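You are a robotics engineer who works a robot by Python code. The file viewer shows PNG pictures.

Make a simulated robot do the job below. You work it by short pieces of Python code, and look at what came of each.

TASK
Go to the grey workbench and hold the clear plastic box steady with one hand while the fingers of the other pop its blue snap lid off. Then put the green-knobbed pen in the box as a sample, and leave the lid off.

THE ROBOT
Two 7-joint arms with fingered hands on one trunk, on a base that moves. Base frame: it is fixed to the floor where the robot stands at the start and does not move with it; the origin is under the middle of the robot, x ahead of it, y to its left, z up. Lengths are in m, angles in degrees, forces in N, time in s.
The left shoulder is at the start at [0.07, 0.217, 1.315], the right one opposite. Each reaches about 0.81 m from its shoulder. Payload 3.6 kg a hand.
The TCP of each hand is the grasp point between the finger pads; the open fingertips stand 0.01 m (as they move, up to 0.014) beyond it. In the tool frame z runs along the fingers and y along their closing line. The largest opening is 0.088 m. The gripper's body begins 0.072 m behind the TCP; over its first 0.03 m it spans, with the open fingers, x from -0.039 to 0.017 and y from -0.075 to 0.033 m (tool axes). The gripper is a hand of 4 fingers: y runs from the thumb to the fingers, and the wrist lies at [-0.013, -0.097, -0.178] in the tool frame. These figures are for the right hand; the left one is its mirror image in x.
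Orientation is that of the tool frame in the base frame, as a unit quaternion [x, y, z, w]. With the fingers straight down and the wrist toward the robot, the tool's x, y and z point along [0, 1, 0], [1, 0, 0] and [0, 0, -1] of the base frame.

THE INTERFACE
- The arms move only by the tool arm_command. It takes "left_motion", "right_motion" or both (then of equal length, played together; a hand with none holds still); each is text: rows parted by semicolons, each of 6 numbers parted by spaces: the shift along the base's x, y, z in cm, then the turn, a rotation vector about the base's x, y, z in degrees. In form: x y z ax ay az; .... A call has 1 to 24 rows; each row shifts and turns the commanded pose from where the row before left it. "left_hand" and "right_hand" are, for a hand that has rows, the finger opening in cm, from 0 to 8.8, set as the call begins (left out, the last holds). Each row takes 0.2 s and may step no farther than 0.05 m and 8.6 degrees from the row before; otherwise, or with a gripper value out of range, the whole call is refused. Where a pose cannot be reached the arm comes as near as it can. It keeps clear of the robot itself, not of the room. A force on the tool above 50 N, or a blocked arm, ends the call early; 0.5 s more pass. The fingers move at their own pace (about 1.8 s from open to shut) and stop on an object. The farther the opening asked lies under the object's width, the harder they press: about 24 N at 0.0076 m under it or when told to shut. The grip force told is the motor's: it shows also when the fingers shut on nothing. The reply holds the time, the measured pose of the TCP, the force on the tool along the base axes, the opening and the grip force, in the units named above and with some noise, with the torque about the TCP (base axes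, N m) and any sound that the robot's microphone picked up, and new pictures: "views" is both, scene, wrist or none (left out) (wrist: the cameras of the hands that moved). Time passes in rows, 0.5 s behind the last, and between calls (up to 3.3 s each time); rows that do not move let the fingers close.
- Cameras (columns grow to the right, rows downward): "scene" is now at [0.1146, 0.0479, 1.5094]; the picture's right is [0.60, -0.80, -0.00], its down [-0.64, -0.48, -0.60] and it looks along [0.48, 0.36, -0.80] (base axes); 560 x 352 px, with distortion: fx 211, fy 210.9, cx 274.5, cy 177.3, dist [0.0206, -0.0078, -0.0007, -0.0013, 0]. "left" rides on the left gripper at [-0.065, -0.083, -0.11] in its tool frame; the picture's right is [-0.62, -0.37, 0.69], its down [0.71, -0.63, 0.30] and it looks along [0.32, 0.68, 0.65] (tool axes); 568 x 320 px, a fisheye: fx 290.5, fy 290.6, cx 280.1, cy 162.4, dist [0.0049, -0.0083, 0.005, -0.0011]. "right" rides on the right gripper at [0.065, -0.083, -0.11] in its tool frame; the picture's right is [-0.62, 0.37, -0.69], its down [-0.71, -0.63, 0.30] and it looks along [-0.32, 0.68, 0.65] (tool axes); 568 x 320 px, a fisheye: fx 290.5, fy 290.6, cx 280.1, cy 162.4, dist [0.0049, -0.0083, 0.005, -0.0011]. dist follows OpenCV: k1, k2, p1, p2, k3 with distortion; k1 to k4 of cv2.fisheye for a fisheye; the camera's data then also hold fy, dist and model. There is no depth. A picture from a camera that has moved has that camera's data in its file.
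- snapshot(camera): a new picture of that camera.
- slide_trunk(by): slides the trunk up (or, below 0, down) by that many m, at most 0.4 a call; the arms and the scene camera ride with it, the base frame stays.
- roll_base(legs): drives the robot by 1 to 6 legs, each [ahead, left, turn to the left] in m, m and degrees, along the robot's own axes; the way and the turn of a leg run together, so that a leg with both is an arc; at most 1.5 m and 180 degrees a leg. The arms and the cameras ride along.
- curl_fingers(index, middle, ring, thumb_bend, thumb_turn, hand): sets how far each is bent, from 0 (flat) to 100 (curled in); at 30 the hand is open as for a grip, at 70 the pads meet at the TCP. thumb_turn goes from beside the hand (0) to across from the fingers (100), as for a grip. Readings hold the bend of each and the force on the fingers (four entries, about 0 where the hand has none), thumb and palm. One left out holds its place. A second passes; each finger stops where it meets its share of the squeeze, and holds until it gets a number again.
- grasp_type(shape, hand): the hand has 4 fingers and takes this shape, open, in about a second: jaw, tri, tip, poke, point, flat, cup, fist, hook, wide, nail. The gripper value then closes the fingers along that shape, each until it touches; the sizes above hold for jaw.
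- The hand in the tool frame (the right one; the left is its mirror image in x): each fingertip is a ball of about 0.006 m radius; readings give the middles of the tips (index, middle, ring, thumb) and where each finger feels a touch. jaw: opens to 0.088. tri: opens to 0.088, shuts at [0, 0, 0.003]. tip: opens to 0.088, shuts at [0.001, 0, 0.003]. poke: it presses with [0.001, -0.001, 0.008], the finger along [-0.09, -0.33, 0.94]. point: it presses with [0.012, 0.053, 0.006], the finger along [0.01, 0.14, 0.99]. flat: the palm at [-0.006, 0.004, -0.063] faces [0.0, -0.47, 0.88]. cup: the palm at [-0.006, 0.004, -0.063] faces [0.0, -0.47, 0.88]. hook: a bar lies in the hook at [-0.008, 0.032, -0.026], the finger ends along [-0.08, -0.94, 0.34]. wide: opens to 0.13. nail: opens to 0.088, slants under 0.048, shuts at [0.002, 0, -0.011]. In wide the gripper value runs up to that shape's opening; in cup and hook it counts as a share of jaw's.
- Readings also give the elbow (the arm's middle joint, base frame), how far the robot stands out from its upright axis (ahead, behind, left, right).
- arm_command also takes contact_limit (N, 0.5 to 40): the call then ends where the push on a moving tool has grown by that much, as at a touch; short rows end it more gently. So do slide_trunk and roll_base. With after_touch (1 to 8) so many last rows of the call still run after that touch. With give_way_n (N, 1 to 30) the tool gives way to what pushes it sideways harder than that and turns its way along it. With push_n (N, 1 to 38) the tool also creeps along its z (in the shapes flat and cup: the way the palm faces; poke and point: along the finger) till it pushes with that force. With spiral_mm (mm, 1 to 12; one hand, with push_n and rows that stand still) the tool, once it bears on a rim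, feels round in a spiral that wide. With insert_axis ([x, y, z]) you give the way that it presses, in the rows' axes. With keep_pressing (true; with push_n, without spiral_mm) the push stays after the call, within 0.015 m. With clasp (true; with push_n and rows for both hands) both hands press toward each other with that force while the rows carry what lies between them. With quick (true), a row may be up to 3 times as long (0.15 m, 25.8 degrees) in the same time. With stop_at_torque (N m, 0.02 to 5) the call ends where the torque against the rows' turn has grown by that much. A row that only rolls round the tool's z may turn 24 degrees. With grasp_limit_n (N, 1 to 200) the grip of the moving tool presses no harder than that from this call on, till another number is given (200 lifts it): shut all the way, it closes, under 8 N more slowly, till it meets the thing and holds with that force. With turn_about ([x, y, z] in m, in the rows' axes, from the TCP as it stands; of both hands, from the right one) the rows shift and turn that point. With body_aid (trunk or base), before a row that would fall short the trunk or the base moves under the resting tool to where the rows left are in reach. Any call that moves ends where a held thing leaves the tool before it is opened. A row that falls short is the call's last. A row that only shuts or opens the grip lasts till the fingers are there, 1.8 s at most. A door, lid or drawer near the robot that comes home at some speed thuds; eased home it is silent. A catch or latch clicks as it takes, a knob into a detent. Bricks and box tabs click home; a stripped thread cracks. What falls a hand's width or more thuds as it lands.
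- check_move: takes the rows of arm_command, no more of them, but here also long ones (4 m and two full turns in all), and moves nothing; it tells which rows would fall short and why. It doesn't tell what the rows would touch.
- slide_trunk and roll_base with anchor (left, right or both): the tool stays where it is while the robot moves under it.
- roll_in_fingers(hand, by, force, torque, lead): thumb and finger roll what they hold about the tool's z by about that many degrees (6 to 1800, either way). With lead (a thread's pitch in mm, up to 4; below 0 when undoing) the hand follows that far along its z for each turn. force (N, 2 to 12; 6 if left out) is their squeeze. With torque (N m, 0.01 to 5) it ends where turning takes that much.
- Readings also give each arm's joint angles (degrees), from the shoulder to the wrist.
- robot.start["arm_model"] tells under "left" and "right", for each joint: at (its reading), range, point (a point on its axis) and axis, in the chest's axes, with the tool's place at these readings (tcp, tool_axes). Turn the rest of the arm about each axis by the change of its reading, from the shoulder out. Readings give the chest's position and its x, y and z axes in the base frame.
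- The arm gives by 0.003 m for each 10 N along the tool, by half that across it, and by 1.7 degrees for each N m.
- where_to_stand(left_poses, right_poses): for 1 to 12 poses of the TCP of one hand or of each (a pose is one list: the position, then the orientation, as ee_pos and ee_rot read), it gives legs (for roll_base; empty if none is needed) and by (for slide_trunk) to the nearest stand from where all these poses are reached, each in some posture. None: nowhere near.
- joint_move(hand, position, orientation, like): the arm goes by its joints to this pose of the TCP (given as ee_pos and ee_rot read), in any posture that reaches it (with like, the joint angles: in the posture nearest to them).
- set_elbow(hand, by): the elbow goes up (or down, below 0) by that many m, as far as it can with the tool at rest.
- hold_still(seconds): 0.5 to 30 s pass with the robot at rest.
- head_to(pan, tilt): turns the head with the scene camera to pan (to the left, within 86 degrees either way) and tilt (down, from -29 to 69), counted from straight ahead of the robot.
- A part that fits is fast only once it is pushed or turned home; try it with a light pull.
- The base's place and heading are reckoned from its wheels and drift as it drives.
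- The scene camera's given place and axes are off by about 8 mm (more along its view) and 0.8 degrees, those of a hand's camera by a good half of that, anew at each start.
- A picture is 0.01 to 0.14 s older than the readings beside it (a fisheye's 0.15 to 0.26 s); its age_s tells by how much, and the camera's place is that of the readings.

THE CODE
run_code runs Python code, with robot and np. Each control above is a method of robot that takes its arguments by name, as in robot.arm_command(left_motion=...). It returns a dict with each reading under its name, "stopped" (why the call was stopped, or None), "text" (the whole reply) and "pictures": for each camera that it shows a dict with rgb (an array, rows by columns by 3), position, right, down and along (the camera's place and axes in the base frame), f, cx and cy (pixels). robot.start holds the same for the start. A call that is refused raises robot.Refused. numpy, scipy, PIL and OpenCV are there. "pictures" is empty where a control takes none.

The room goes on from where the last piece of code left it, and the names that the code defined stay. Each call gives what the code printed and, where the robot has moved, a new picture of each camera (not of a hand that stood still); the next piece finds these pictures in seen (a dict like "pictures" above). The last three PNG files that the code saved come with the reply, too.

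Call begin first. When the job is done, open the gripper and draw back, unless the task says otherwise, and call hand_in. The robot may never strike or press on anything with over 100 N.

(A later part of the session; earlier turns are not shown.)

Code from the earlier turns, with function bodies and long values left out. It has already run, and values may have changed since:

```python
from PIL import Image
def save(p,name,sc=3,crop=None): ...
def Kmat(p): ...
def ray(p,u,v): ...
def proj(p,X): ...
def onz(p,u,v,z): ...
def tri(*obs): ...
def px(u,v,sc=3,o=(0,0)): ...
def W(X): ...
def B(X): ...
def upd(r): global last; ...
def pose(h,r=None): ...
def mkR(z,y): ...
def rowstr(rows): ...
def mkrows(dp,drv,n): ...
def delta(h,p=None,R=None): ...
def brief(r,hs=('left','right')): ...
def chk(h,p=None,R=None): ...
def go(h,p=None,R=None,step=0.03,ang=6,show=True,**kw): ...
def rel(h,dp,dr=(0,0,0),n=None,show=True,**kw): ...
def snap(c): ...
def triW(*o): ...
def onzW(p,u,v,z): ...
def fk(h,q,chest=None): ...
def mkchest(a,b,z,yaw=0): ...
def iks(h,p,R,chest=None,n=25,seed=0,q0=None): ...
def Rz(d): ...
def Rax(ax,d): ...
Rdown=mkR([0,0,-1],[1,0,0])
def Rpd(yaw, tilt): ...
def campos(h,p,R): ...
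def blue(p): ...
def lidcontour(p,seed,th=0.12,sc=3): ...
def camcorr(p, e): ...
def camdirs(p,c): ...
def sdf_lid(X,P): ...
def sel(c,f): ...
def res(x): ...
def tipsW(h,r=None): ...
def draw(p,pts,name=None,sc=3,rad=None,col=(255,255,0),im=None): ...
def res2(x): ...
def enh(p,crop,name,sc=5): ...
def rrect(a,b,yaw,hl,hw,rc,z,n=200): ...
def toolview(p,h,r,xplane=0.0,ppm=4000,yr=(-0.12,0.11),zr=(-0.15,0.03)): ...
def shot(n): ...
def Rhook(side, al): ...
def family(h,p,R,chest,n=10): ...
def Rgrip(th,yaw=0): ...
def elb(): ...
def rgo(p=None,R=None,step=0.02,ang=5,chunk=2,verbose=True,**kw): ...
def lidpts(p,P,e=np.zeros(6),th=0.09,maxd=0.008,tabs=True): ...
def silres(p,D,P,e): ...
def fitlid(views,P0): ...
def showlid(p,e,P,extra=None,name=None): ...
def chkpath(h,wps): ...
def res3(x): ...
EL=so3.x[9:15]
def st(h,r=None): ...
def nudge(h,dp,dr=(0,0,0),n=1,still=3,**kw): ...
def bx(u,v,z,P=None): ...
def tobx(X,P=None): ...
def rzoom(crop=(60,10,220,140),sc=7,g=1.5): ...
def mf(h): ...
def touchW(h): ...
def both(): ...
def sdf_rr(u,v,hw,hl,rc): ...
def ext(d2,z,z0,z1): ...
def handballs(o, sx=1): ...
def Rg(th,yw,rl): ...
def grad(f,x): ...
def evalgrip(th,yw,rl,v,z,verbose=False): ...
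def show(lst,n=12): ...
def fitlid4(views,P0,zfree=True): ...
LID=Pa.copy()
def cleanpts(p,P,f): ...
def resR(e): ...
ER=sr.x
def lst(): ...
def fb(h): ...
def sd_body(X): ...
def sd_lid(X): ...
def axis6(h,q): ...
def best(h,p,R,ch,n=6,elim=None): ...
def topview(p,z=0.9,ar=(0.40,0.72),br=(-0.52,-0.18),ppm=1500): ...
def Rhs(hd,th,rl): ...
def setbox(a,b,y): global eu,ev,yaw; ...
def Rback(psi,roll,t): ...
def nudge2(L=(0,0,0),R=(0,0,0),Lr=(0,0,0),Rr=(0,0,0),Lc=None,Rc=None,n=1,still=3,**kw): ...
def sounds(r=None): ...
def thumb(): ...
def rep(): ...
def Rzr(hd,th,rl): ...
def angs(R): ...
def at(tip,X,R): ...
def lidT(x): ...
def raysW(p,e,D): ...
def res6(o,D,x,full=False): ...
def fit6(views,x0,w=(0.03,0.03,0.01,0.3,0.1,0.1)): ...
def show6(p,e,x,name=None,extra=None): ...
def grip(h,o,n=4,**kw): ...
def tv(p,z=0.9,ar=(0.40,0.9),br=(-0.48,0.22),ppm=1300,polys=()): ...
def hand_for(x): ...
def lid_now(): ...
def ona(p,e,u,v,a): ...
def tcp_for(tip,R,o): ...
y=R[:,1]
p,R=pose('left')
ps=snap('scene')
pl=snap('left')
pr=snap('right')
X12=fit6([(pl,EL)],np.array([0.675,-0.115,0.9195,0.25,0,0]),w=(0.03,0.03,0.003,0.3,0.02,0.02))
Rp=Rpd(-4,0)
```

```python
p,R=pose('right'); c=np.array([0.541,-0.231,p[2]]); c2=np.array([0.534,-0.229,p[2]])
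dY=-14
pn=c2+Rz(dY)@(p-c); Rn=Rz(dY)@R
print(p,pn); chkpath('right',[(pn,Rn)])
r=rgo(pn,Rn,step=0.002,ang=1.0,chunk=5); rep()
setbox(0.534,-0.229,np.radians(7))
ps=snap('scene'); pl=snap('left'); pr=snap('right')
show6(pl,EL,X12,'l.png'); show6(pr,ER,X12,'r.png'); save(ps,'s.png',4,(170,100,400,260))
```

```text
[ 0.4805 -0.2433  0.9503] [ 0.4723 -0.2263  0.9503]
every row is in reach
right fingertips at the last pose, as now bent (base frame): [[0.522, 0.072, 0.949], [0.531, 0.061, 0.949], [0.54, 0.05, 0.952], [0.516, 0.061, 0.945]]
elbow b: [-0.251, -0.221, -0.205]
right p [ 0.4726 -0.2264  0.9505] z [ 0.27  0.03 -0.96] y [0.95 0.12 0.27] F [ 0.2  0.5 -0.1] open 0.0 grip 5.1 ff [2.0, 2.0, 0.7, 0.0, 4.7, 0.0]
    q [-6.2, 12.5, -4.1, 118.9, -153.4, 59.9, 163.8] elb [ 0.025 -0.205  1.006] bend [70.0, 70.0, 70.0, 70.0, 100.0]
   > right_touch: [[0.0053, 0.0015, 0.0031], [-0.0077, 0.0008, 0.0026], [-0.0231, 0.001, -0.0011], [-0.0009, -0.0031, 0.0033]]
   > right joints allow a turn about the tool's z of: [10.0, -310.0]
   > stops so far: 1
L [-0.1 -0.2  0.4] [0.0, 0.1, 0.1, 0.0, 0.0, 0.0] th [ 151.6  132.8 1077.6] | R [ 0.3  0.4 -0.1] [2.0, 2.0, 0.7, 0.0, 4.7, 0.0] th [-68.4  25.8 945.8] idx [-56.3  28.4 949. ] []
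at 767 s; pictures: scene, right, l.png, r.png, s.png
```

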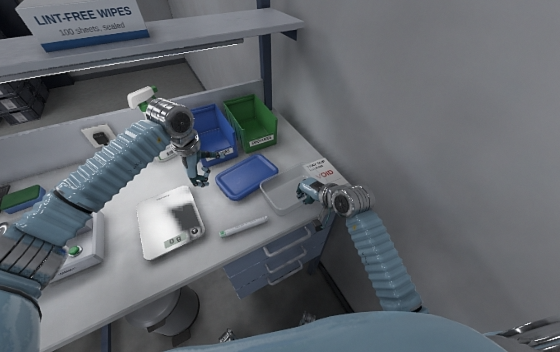

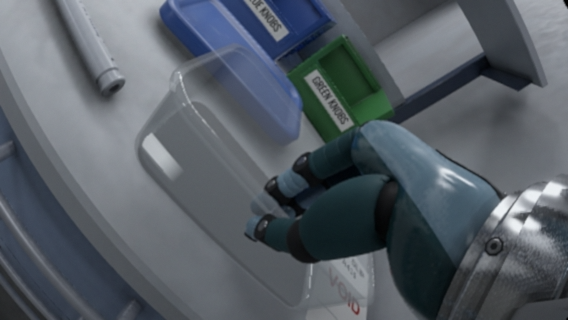

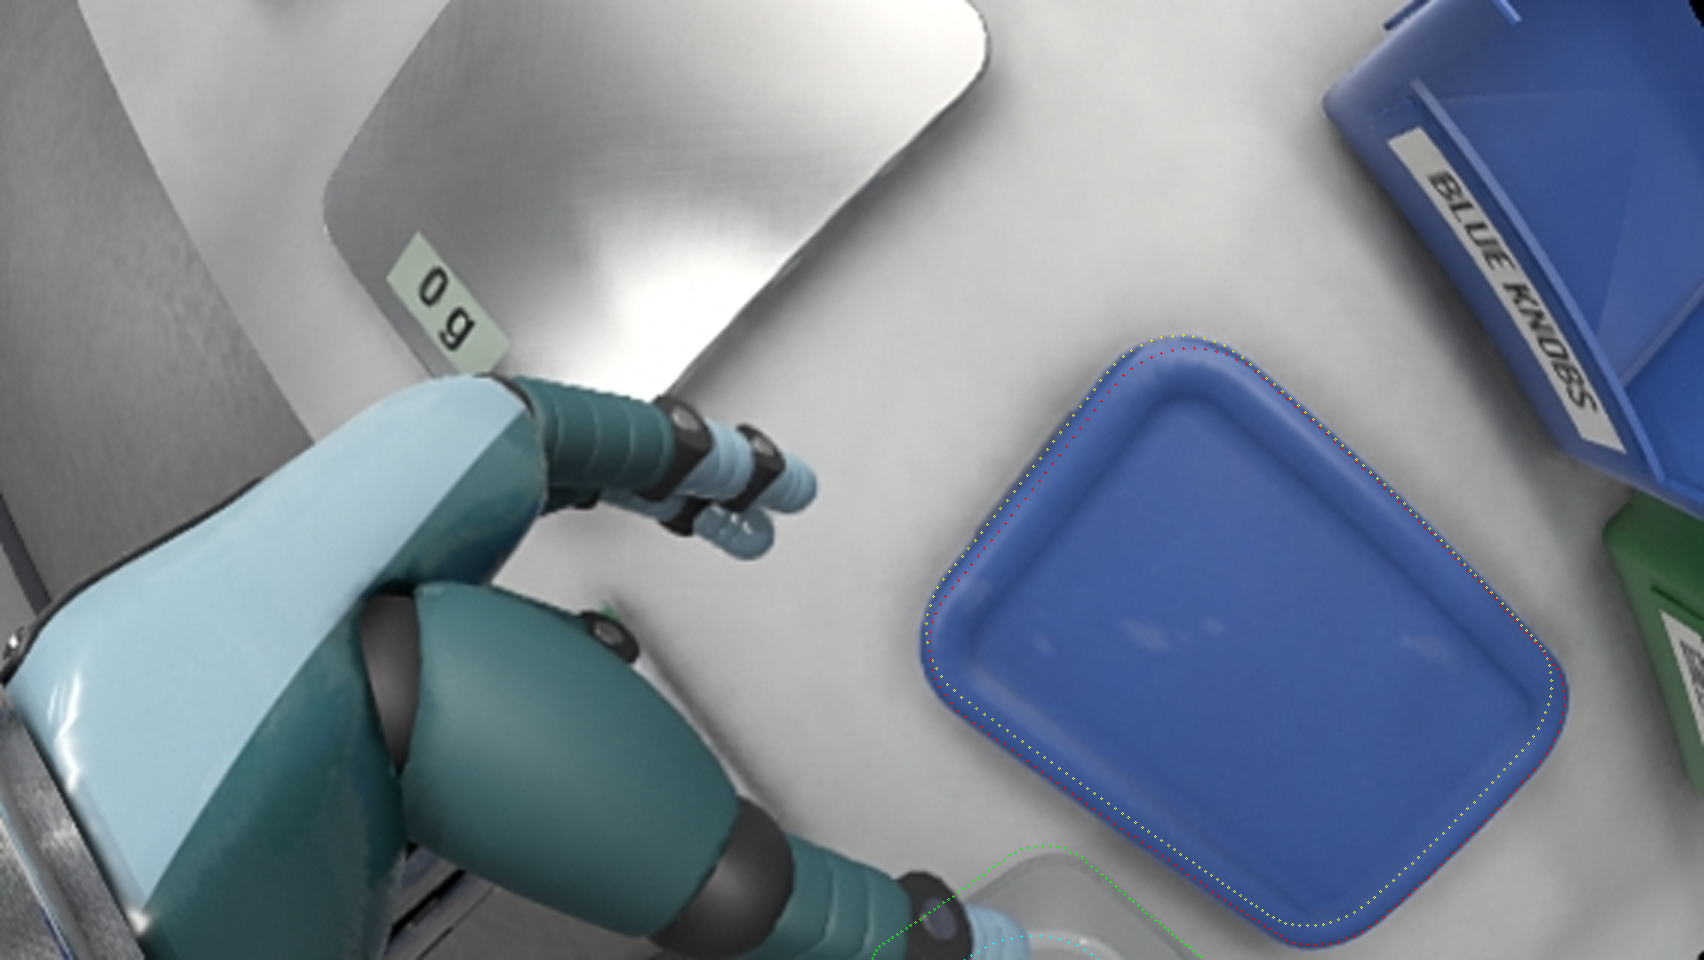

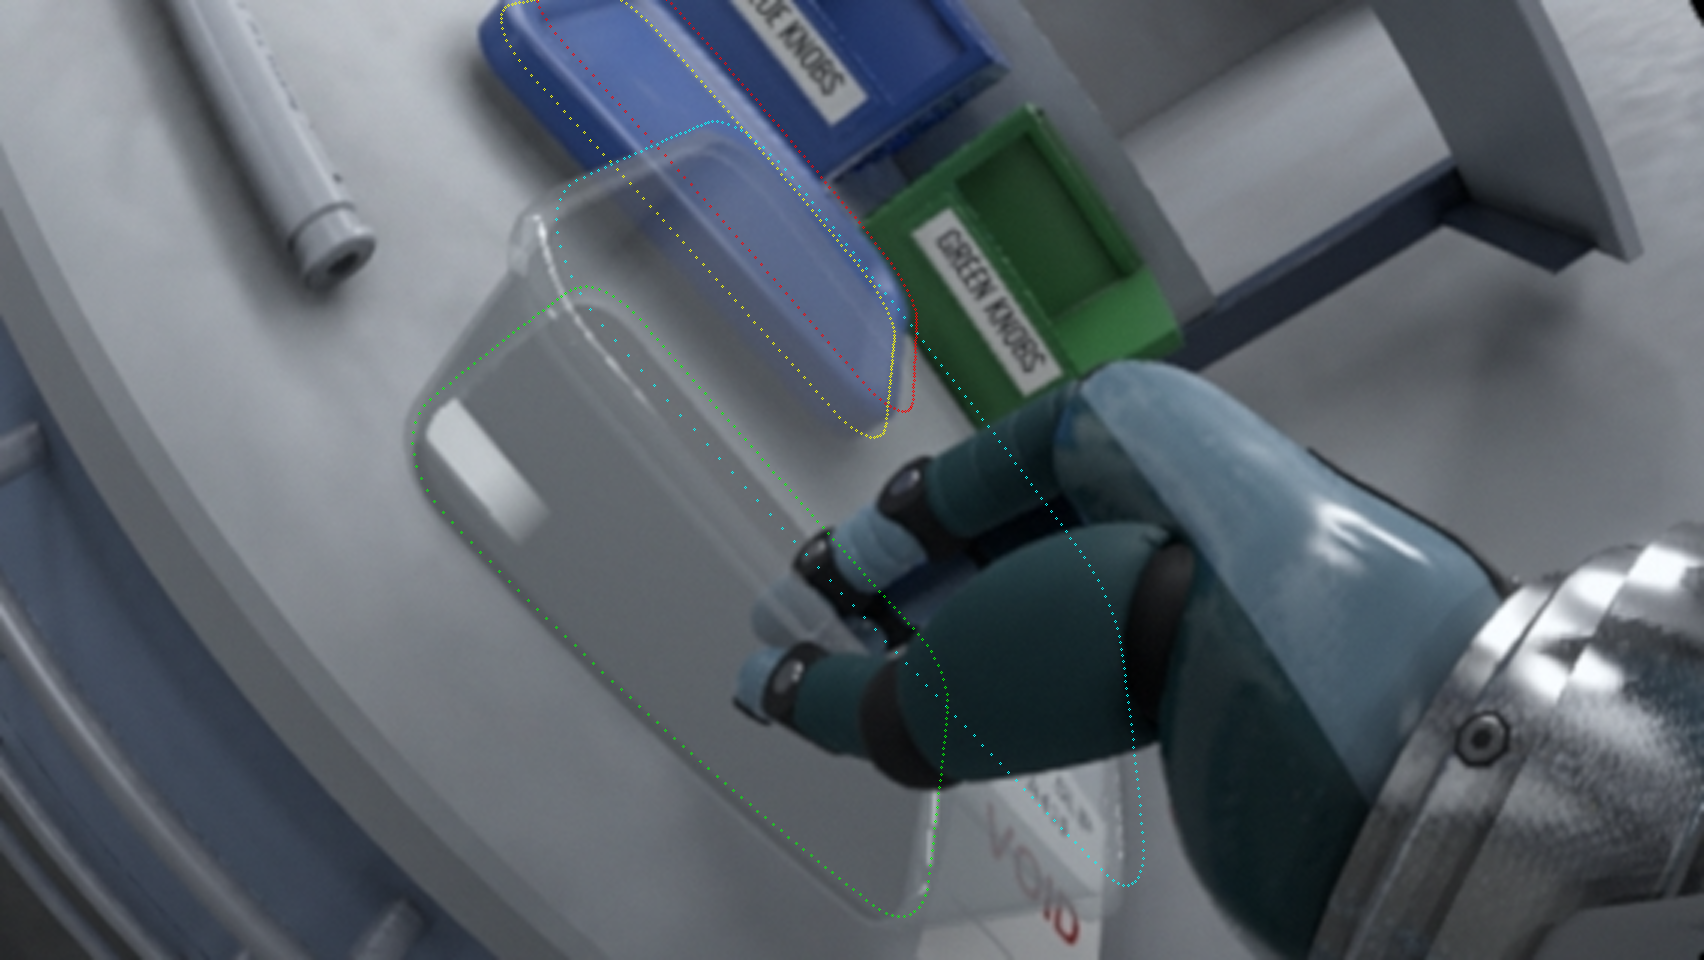

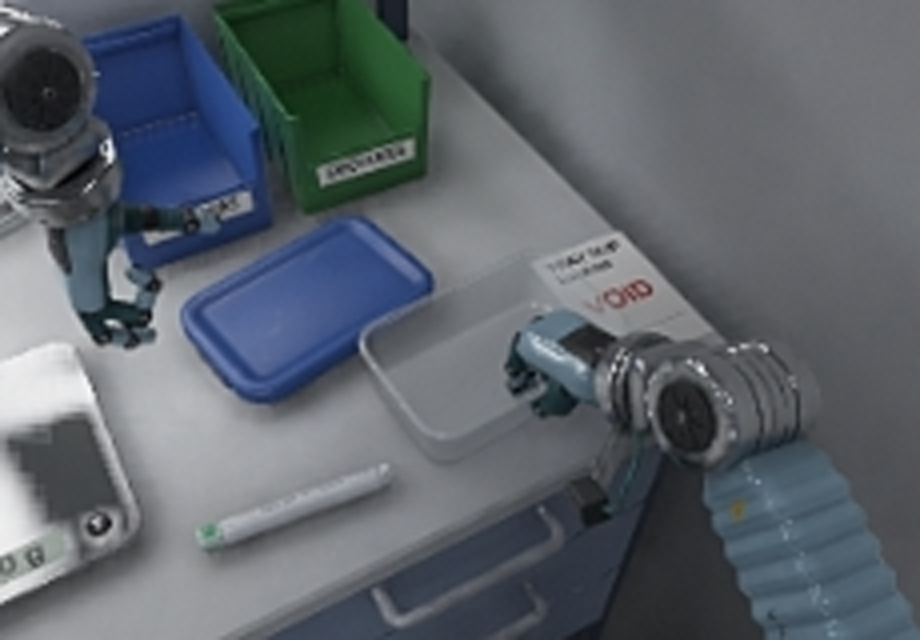

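```python
grip('right',2.6,n=6); rep()
p,R=pose('right')
r=rgo(p+[-0.003,0,0.04],R,step=0.005,chunk=4); rep()
p,R=pose('right')
chkpath('right',[([0.42,-0.25,1.03],Rpd(12,25)),([0.34,-0.29,1.05],Rpd(15,30))])
ps=snap('scene'); pr=snap('right')
show6(pr,ER,X12,'r.png'); save(ps,'s.png',4,(170,100,400,260))
```

```text
right open 0.0237 grip 0.1 ff [0.1, 0.0, 0.0, 0.0, 0.1, 0.0] F [ 0.1  0.2 -0.1] []
L [-0.1 -0.1  0.1] [0.0, 0.0, 0.0, 0.1, 0.1, 0.1] th [ 121.2  167.4 1077.7] | R [ 0.1  0.2 -0.1] [0.1, 0.0, 0.0, 0.0, 0.1, 0.0] th [-79.5   9.9 942. ] idx [-41.1  15.3 951.7] []
elbow b: [-0.21, -0.21, -0.214]
right p [ 0.469  -0.2262  0.9886] z [ 0.27  0.03 -0.96] y [0.95 0.12 0.27] F [-0.2  0.4 -0.5] open 0.0237 grip 0.2 ff [0.0, 0.0, 0.0, 0.0, 0.1, 0.0]
    q [-4.0, 12.5, -3.1, 123.8, -153.5, 66.8, 166.1] elb [ 0.035 -0.214  1.004] bend [58.0, 58.0, 59.0, 60.0, 100.0]
   > right joints allow a turn about the tool's z of: [10.0, -320.0]
   > stops so far: 1
L [0.3 0.1 0.1] [0.1, 0.0, 0.0, 0.0, 0.1, 0.0] th [ 121.3  167.3 1077.6] | R [-0.2  0.4 -0.5] [0.0, 0.0, 0.0, 0.0, 0.1, 0.0] th [-83.   10.5 980. ] idx [-44.6  15.9 989.7] []
every row is in reach
right fingertips at the last pose, as now bent (base frame): [[0.452, -0.044, 1.057], [0.462, -0.054, 1.058], [0.471, -0.064, 1.061], [0.432, -0.072, 1.039]]
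at 772 s; pictures: scene, right, r.png, s.png
```

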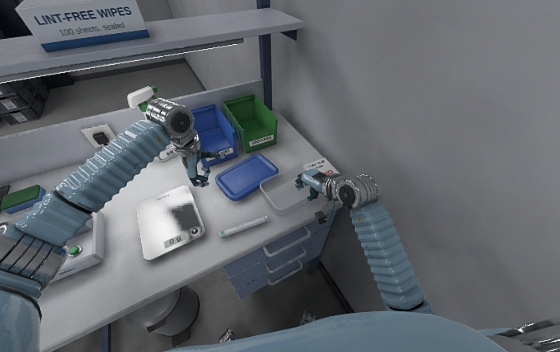

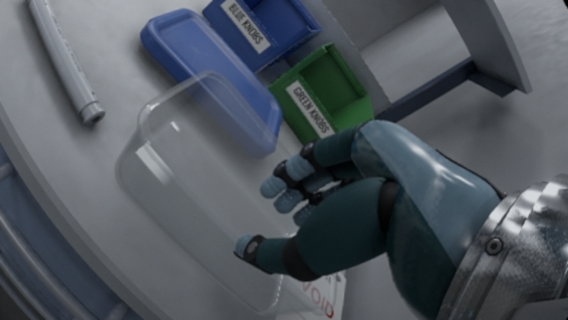

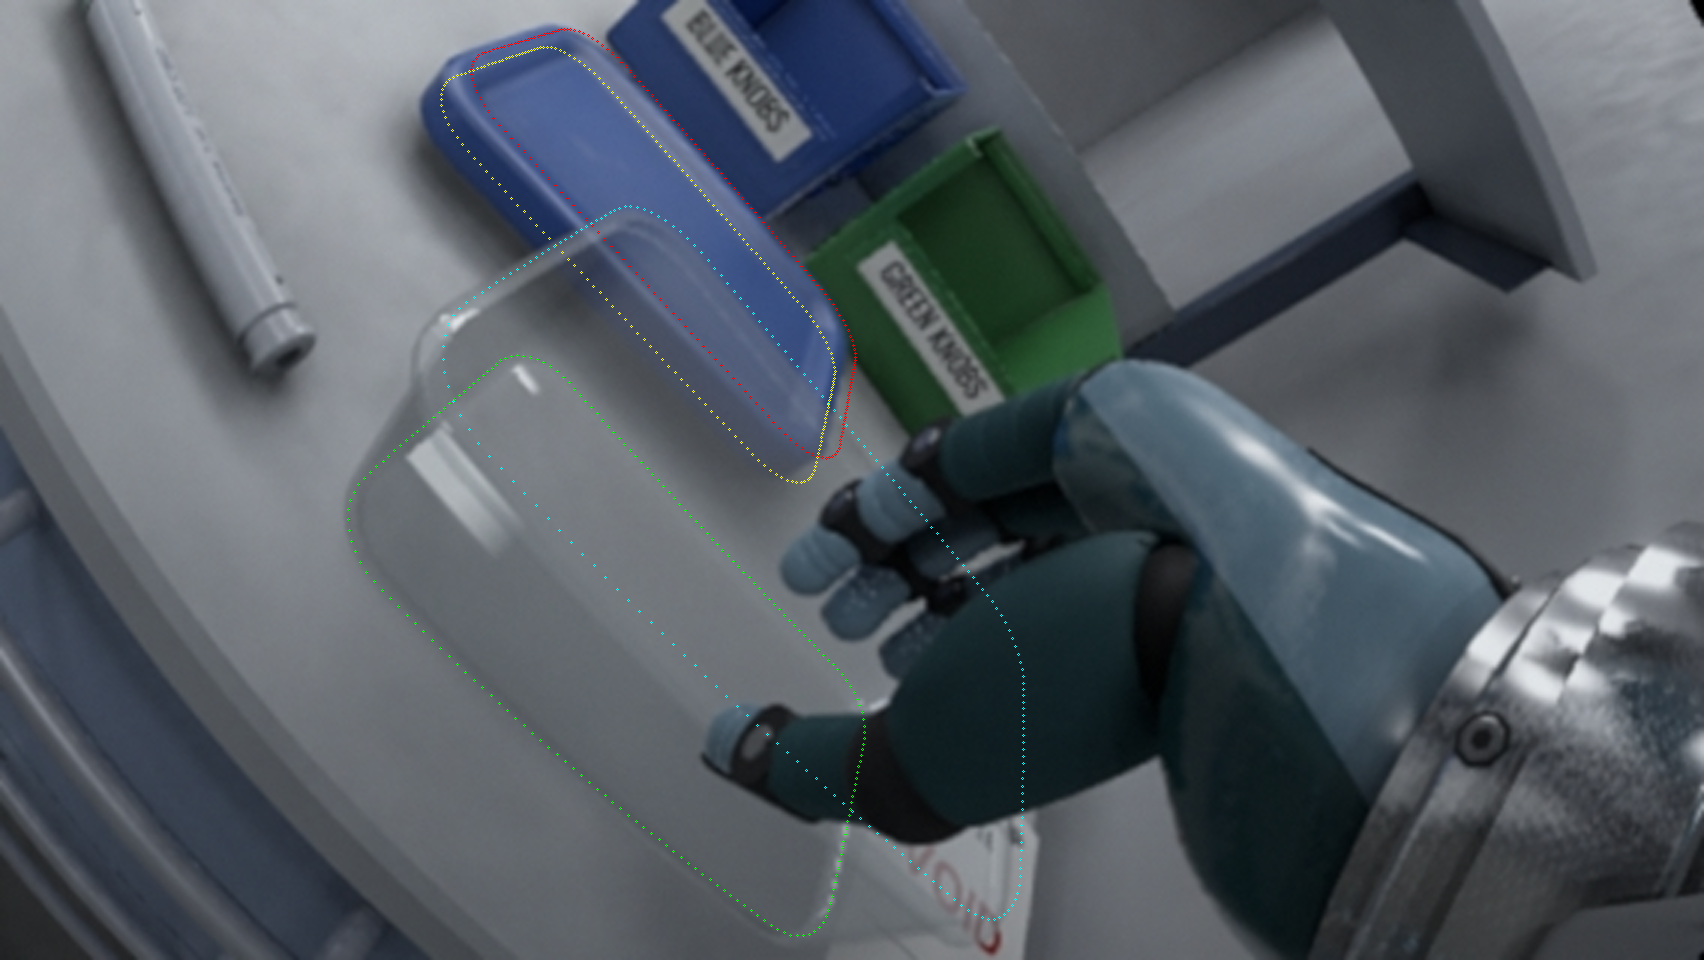

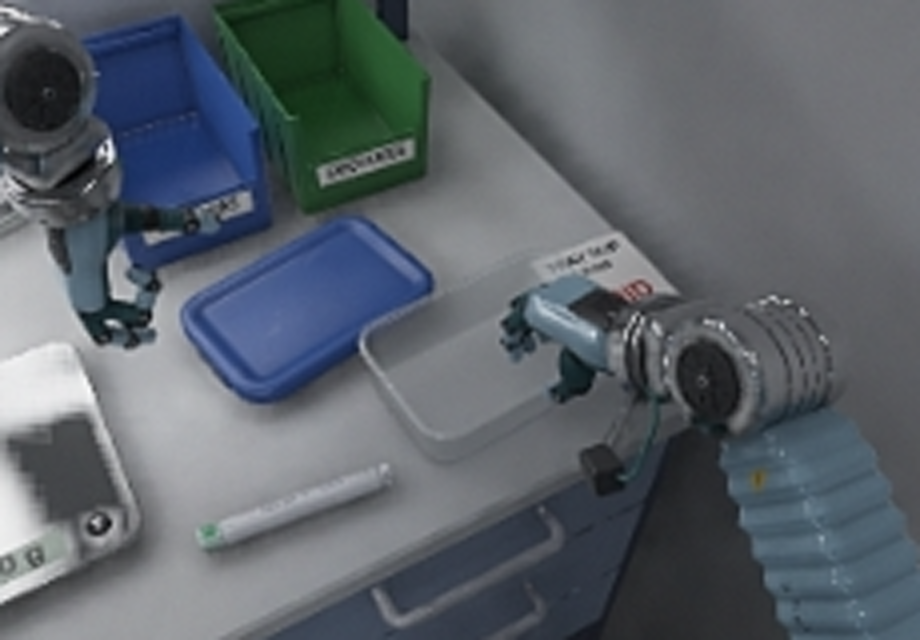

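```python
r=rgo([0.43,-0.24,1.02],Rpd(10,20),step=0.012,ang=2,chunk=2)
r=rgo([0.36,-0.275,1.02],Rpd(12,24),step=0.012,ang=2,chunk=2)
print('wristR', pose('right')[0]+pose('right')[1]@[-0.013,-0.097,-0.178])
Rp=Rpd(-4,0)
chkpath('left',[([0.55,0.0,1.06],Rpd(50,-10)),([0.485,-0.03,1.03],Rp),([0.485,-0.03,0.915],Rp),([0.485,-0.03,1.02],Rp),([0.535,-0.22,1.02],Rpd(7,0)),([0.535,-0.22,0.92],Rpd(7,0))])
ps=snap('scene'); pr=snap('right')
show6(pr,ER,X12,'r.png'); save(ps,'s.png',2)
```

```text
elbow b: [-0.209, -0.212, -0.211]
right p [ 0.43   -0.2397  1.0207] z [ 0.34  0.06 -0.94] y [0.93 0.15 0.34] F [0.4 0.4 0.4] open 0.0236 grip 0.1 ff [0.0, 0.0, 0.0, 0.0, 0.1, 0.0]
    q [-11.3, 14.3, 5.4, 133.2, -143.5, 67.5, 160.9] elb [ 0.002 -0.211  1.011] bend [58.0, 58.0, 59.0, 60.0, 100.0]
   > right joints allow a turn about the tool's z of: [10.0, -310.0]
   > stops so far: 1
elbow b: [-0.213, -0.206, -0.202, -0.203]
right p [ 0.3604 -0.275   1.0202] z [ 0.4   0.09 -0.91] y [0.89 0.2  0.4 ] F [ 0.8 -0.3 -0.2] open 0.0236 grip 0.2 ff [0.0, 0.0, 0.1, 0.0, 0.1, 0.0]
    q [-27.0, 15.5, 22.2, 138.6, -122.1, 62.8, 146.3] elb [-0.071 -0.203  1.032] bend [58.0, 58.0, 59.0, 60.0, 100.0]
   > right joints allow a turn about the tool's z of: [20.0, -260.0]
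   > stops so far: 1
wristR [ 0.2062 -0.322   1.1438]
left hand would fall short: row 6 (row 6: the arm would meet the robot's body; short by 0.096 m and 0.0 degrees; the last pose is in reach with the trunk moved by -0.15 m; with body_aid the robot looks for a place from which the rows are in reach)
left fingertips at the last pose, as now bent (base frame): [[0.61, 0.129, 0.917], [0.602, 0.14, 0.917], [0.552, 0.117, 0.967], [0.531, 0.073, 0.918]]
at 778 s; pictures: scene, right, r.png, s.png
```

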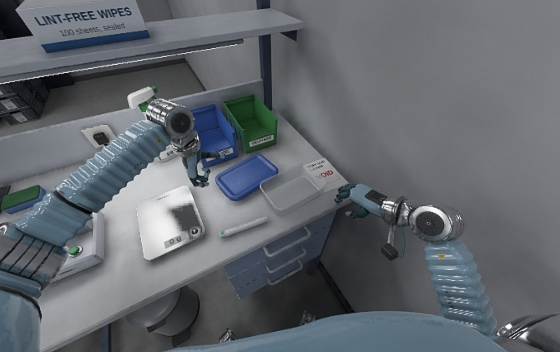

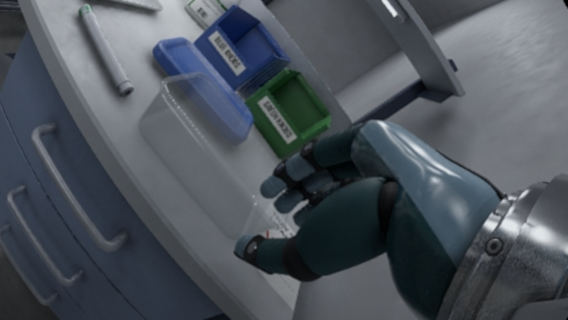

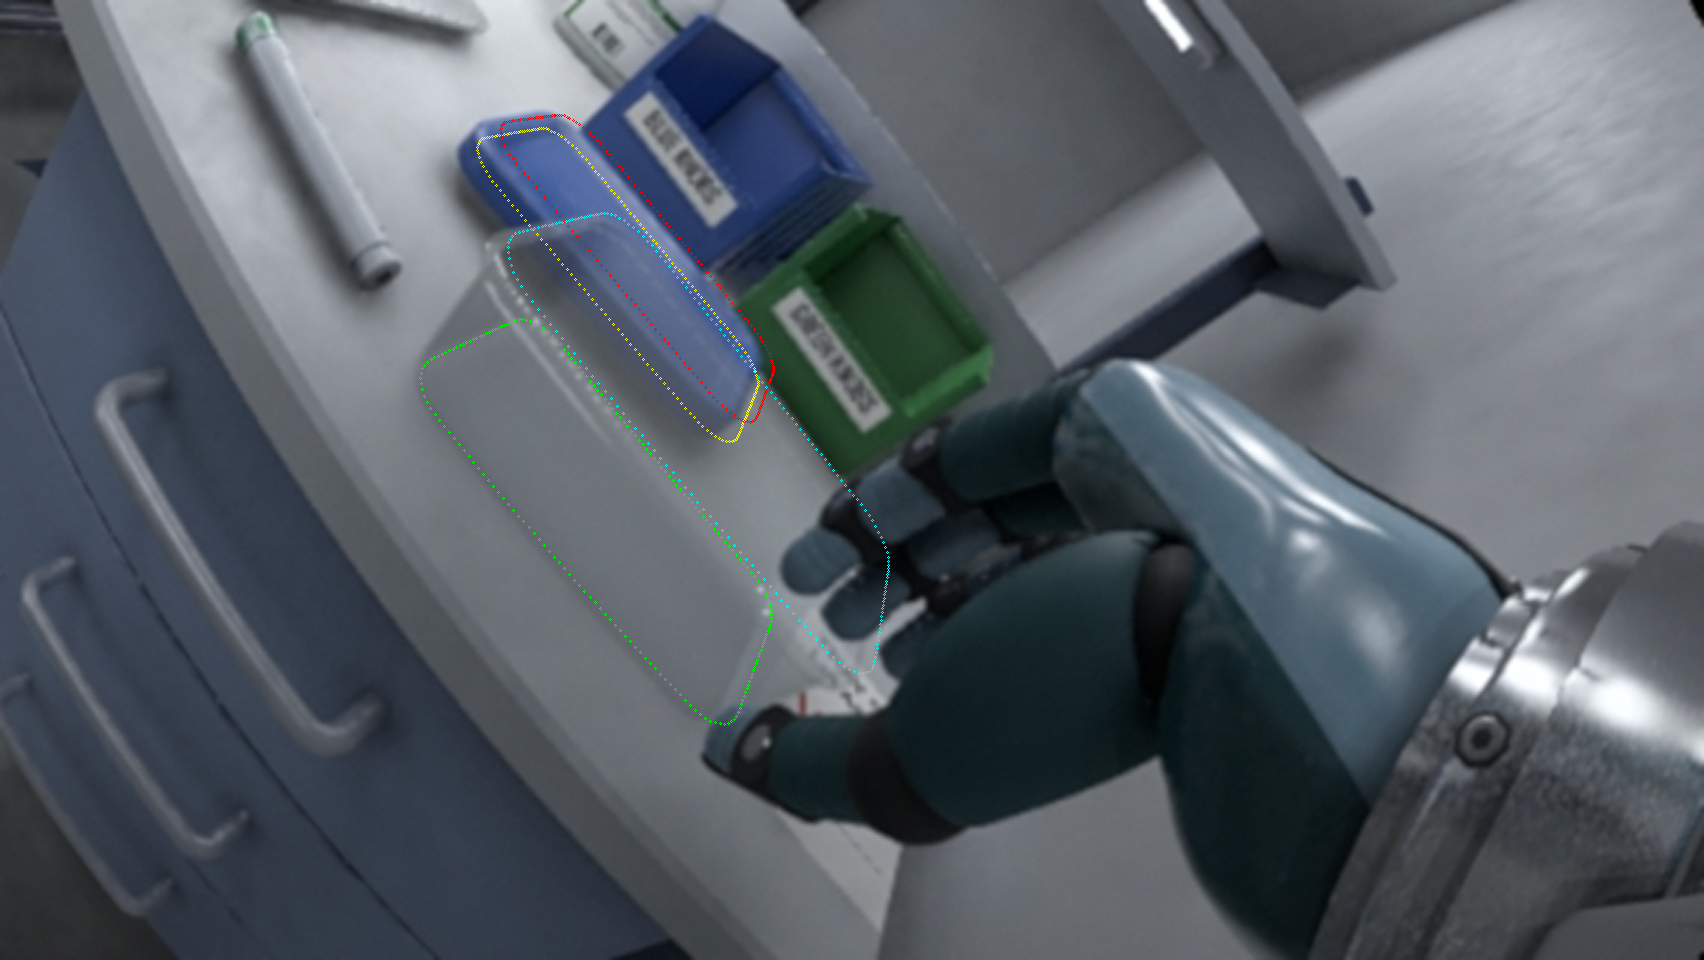

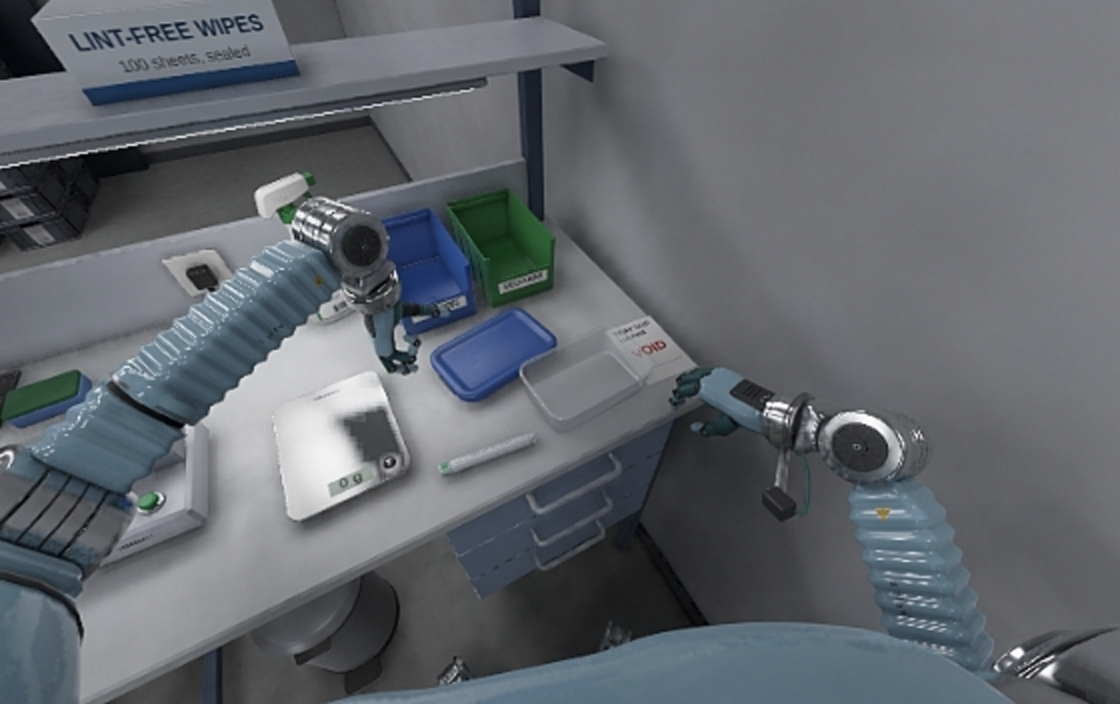

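```python
def Rlean(yaw,tilt,lean): return Rz(yaw)@Rax([1,0,0],-lean)@Rax([0,1,0],-tilt)@Rdown  # lean>0: wrist to the left
print(Rlean(0,0,20).round(2))
for tilt,lean in ((0,0),(0,15),(-10,15),(10,15),(0,25),(-15,0)):
    print('---',tilt,lean)
    chkpath('left',[([0.55,0.0,1.06],Rpd(50,-10)),([0.485,-0.03,1.03],Rlean(-4,tilt,lean)),([0.485,-0.03,0.915],Rlean(-4,tilt,lean)),([0.485,-0.03,1.0],Rlean(-4,tilt,lean)),([0.535,-0.22,1.0],Rlean(7,tilt,lean)),([0.535,-0.22,0.915],Rlean(7,tilt,lean))])
chkpath('right',[([0.33,-0.30,0.95],Rpd(12,35)),([0.29,-0.32,0.88],Rpd(5,50))])
```

```text
[[ 0.    1.    0.  ]
 [ 0.94  0.   -0.34]
 [-0.34  0.   -0.94]]
--- 0 0
left hand would fall short: row 5, 6 (row 5: the arm would meet the robot's body; short by 0.003 m and 0.0 degrees; the last pose is in reach with the trunk moved by -0.15 m; with body_aid the robot looks for a place from which the rows are in reach)
left fingertips at the last pose, as now bent (base frame): [[0.61, 0.129, 0.912], [0.602, 0.14, 0.912], [0.552, 0.117, 0.962], [0.531, 0.073, 0.913]]
--- 0 15
every row is in reach
left fingertips at the last pose, as now bent (base frame): [[0.61, 0.128, 0.914], [0.602, 0.139, 0.911], [0.544, 0.126, 0.955], [0.532, 0.072, 0.913]]
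--- -10 15
every row is in reach
left fingertips at the last pose, as now bent (base frame): [[0.61, 0.126, 0.907], [0.603, 0.137, 0.903], [0.551, 0.131, 0.955], [0.531, 0.074, 0.921]]
--- 10 15
every row is in reach
left fingertips at the last pose, as now bent (base frame): [[0.609, 0.13, 0.922], [0.601, 0.141, 0.919], [0.538, 0.12, 0.954], [0.534, 0.071, 0.905]]
--- 0 25
every row is in reach
left fingertips at the last pose, as now bent (base frame): [[0.61, 0.128, 0.916], [0.603, 0.139, 0.91], [0.54, 0.131, 0.949], [0.532, 0.072, 0.913]]
--- -15 0
left hand would fall short: row 5, 6 (row 5: the arm would meet the robot's body; short by 0.005 m and 0.0 degrees; the last pose is in reach with the trunk moved by -0.15 m; with body_aid the robot looks for a place from which the rows are in reach)
left fingertips at the last pose, as now bent (base frame): [[0.608, 0.127, 0.9], [0.6, 0.138, 0.9], [0.561, 0.125, 0.962], [0.532, 0.073, 0.926]]
every row is in reach
right fingertips at the last pose, as now bent (base frame): [[0.426, -0.1, 0.892], [0.434, -0.112, 0.893], [0.441, -0.124, 0.895], [0.409, -0.12, 0.863]]
at 778 s; pictures: scene
```

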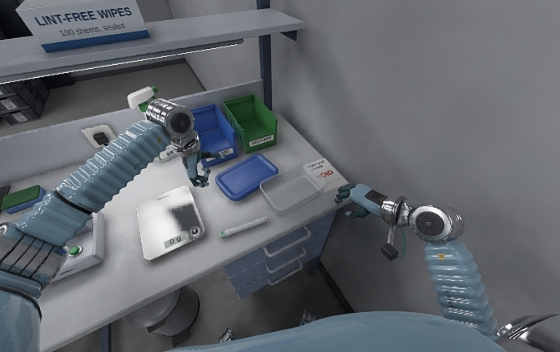

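```python
r=rgo([0.31,-0.295,0.95],Rpd(10,35),step=0.012,ang=2,chunk=2)
print('wristR', pose('right')[0]+pose('right')[1]@[-0.013,-0.097,-0.178])
r=go('left',[0.55,0.0,1.06],Rpd(50,-10),step=0.015,ang=4,left_hand=4.5)
r=go('left',[0.47,-0.03,1.02],Rpd(-4,0),step=0.015,ang=4)
chkpath('left',[([0.485,-0.03,0.915],Rp),([0.485,-0.03,1.0],Rp),([0.535,-0.22,1.0],Rpd(7,0)),([0.535,-0.22,0.915],Rpd(7,0))])
ps=snap('scene'); pl=snap('left'); pr=snap('right'); plA=pl
save(pl,'l.png',3); save(pr,'r.png',2); save(ps,'s.png',2)
```

```text
elbow b: [-0.181, -0.18, -0.172, -0.167]
right p [ 0.3082 -0.295   0.9507] z [ 0.57  0.09 -0.82] y [0.81 0.14 0.57] F [ 0.1 -0.1  0.1] open 0.0236 grip 0.0 ff [0.0, 0.0, 0.0, 0.0, 0.1, 0.0]
    q [-45.4, 12.6, 26.1, 129.0, -89.5, 42.1, 109.4] elb [-0.144 -0.167  1.071] bend [58.0, 58.0, 59.0, 60.0, 100.0]
   > right joints allow a turn about the tool's z of: [30.0, -240.0]
   > stops so far: 1
wristR [ 0.1313 -0.3379  1.0408]
left p [0.5502 0.001  1.0612] z [-0.11 -0.13 -0.99] y [ 0.63  0.76 -0.17] F [-0.4  0.   0.5] open 0.0445 grip 0.0 ff [0.0, 0.0, 0.1, 0.1, 0.0, 0.0]
    q [90.4, 27.9, -94.3, 97.8, -108.8, 106.0, -43.8] elb [0.456 0.277 1.276] bend [50.0, 49.0, 95.0, 50.0, 100.0]
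   > left joints allow a turn about the tool's z of: [110.0, -240.0]
   > stops so far: 1
left p [ 0.4694 -0.0317  1.0215] z [-0.  0. -1.] y [ 1.   -0.07 -0.  ] F [-0.   0.9 -0.3] open 0.0445 grip 0.1 ff [0.1, 0.0, 0.0, 0.1, 0.0, 0.1]
    q [95.7, 29.2, -109.0, 122.0, -129.3, 86.6, -67.4] elb [0.456 0.289 1.295] bend [50.0, 49.0, 95.0, 50.0, 100.0]
   > left joints allow a turn about the tool's z of: [80.0, -270.0]
   > stops so far: 1
left hand would fall short: row 3, 4 (row 3: the arm would meet the robot's body; short by 0.005 m and 0.0 degrees; the last pose is in reach with the trunk moved by -0.15 m; with body_aid the robot looks for a place from which the rows are in reach)
left fingertips at the last pose, as now bent (base frame): [[0.596, 0.116, 0.911], [0.587, 0.127, 0.911], [0.552, 0.116, 0.96], [0.547, 0.085, 0.911]]
at 788 s; pictures: scene, right, left, l.png, r.png, s.png
```

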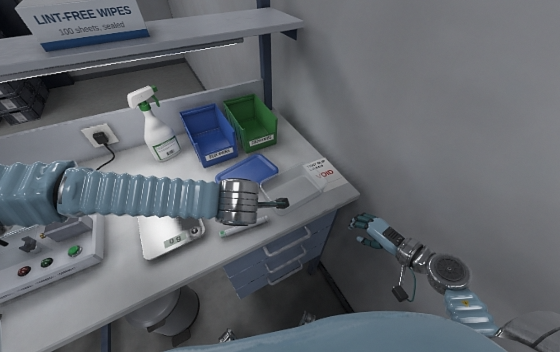

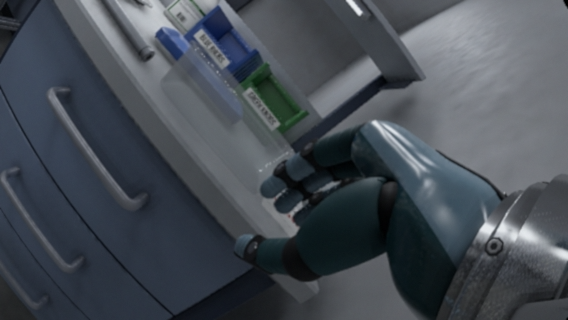

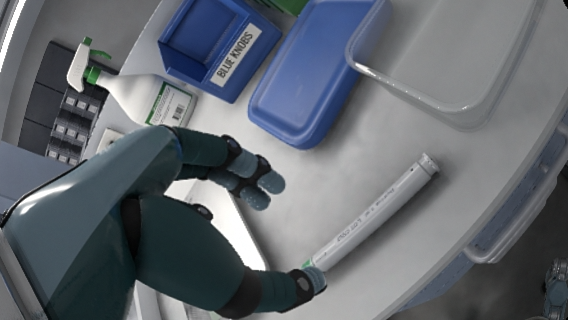

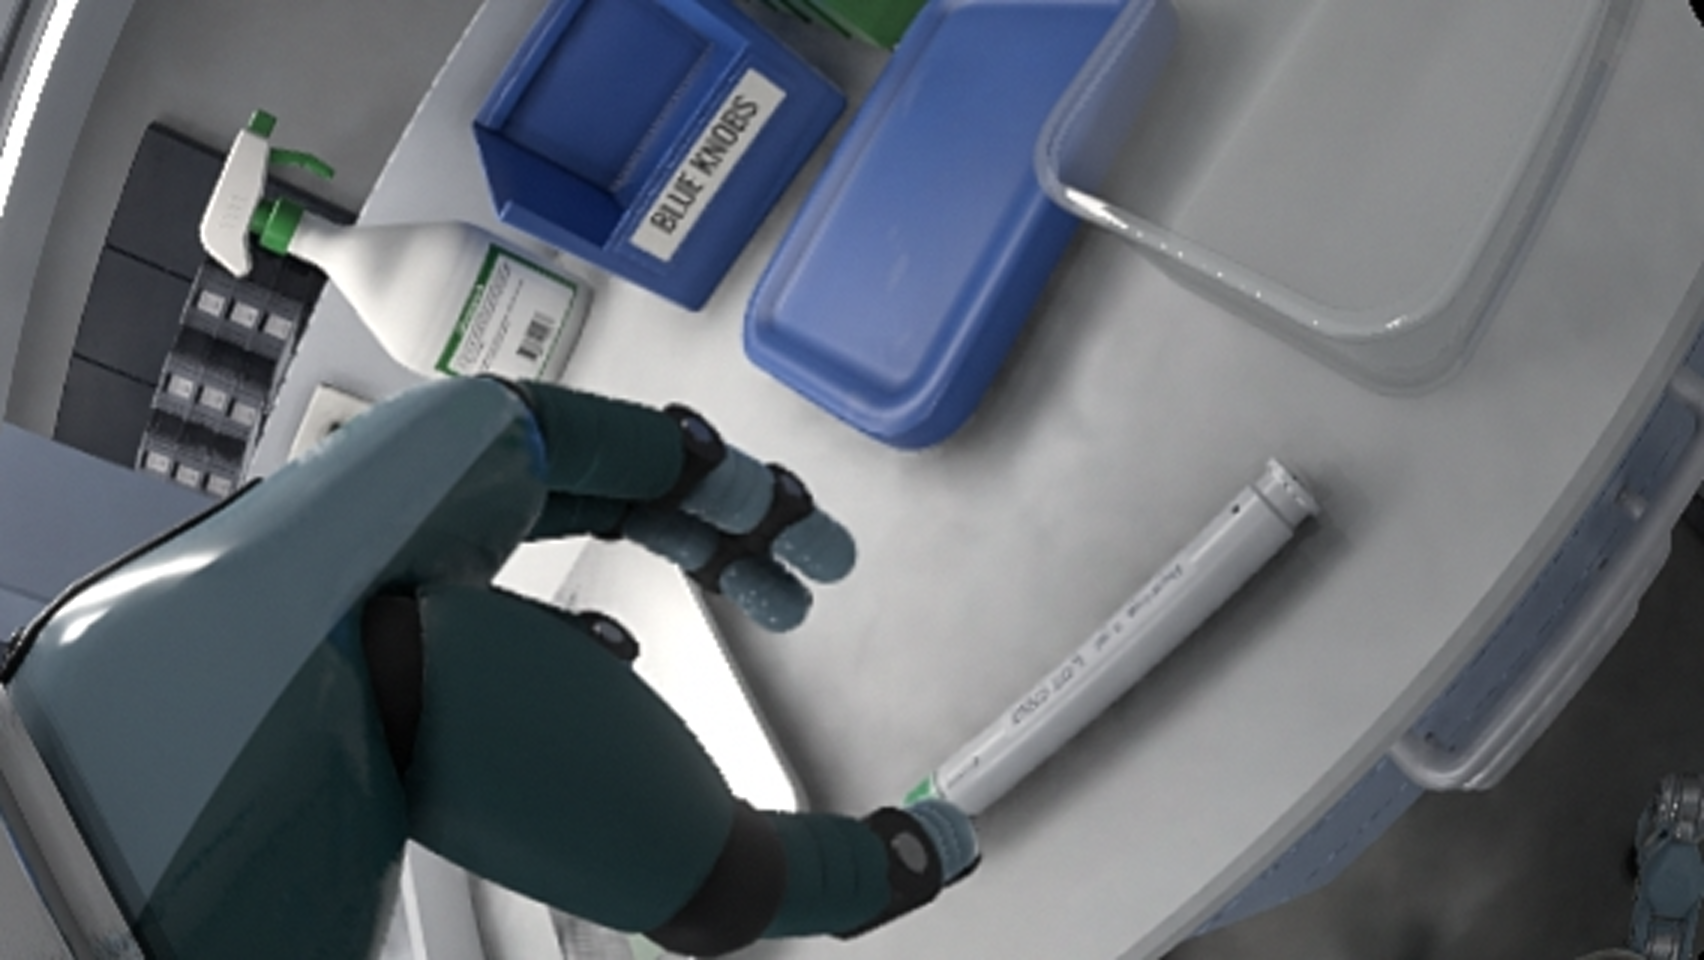

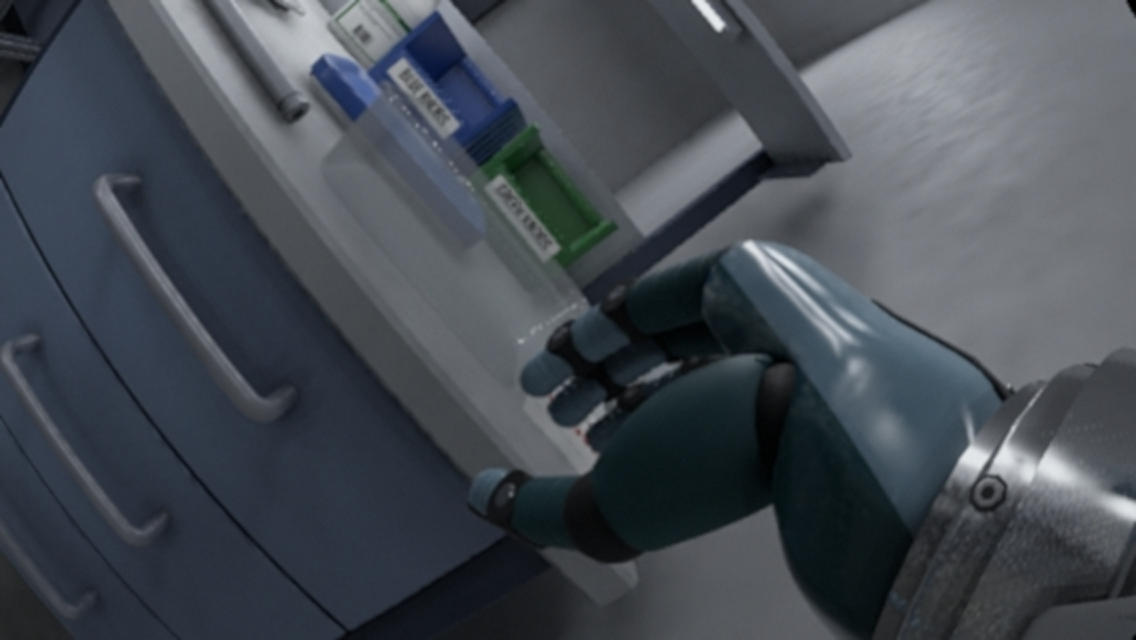

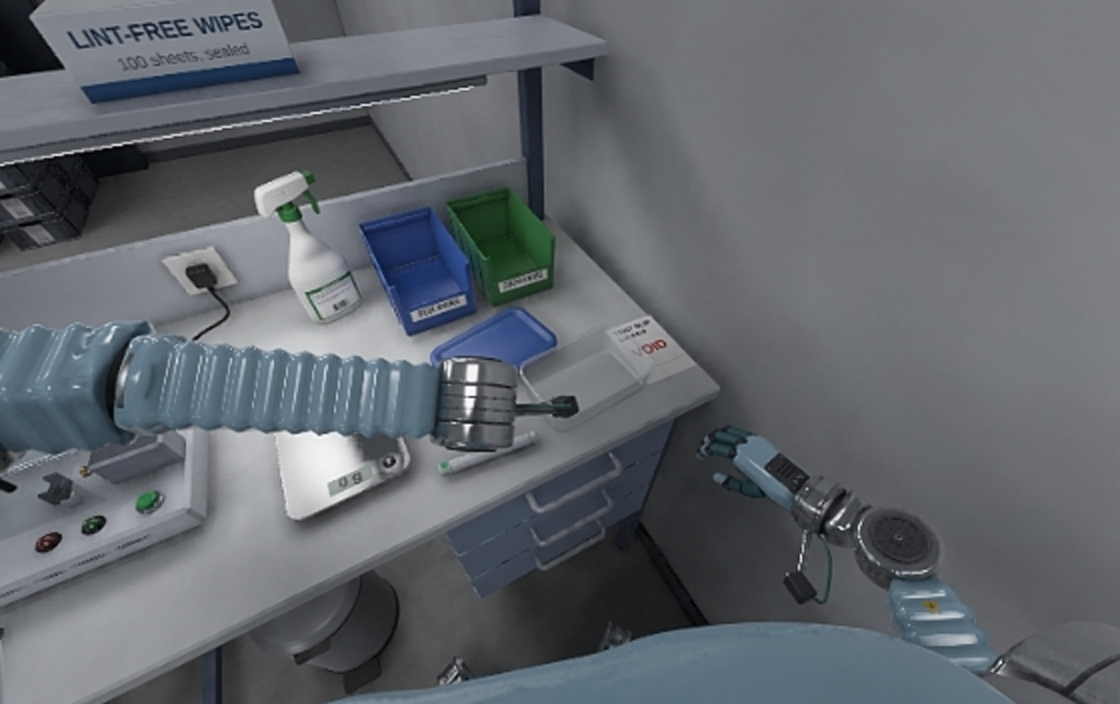

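```python
q=camcorr(pl,EL)
f=lambda u,v,z=0.909: onzW(q,(u+.5)/3-.5,(v+.5)/3-.5,z)
print('right end',f(1293,488),'edges',f(1250,487),f(1296,528),'green boundary',f(935,775),f(975,812))
print('mid edges',f(1100,618),f(1147,668))
im=tv(q,z=0.909,ar=(0.41,0.63),br=(-0.36,0.08),ppm=3000,polys=[(rrect(*LID[:3],0.091,0.0555,0.02,0.901),(0,255,0))])
Image.fromarray(im).save('l.png')
print(W(q['position']))
```

```text
right end [ 0.4843 -0.1081  0.909 ] edges [ 0.4943 -0.1008  0.909 ] [ 0.4763 -0.1007  0.909 ] green boundary [0.5068 0.0255 0.909 ] [0.4881 0.0208 0.909 ]
mid edges [ 0.5029 -0.0458  0.909 ] [ 0.4817 -0.0465  0.909 ]
[ 0.3894 -0.095   1.1255]
at 788 s; pictures: l.png
```

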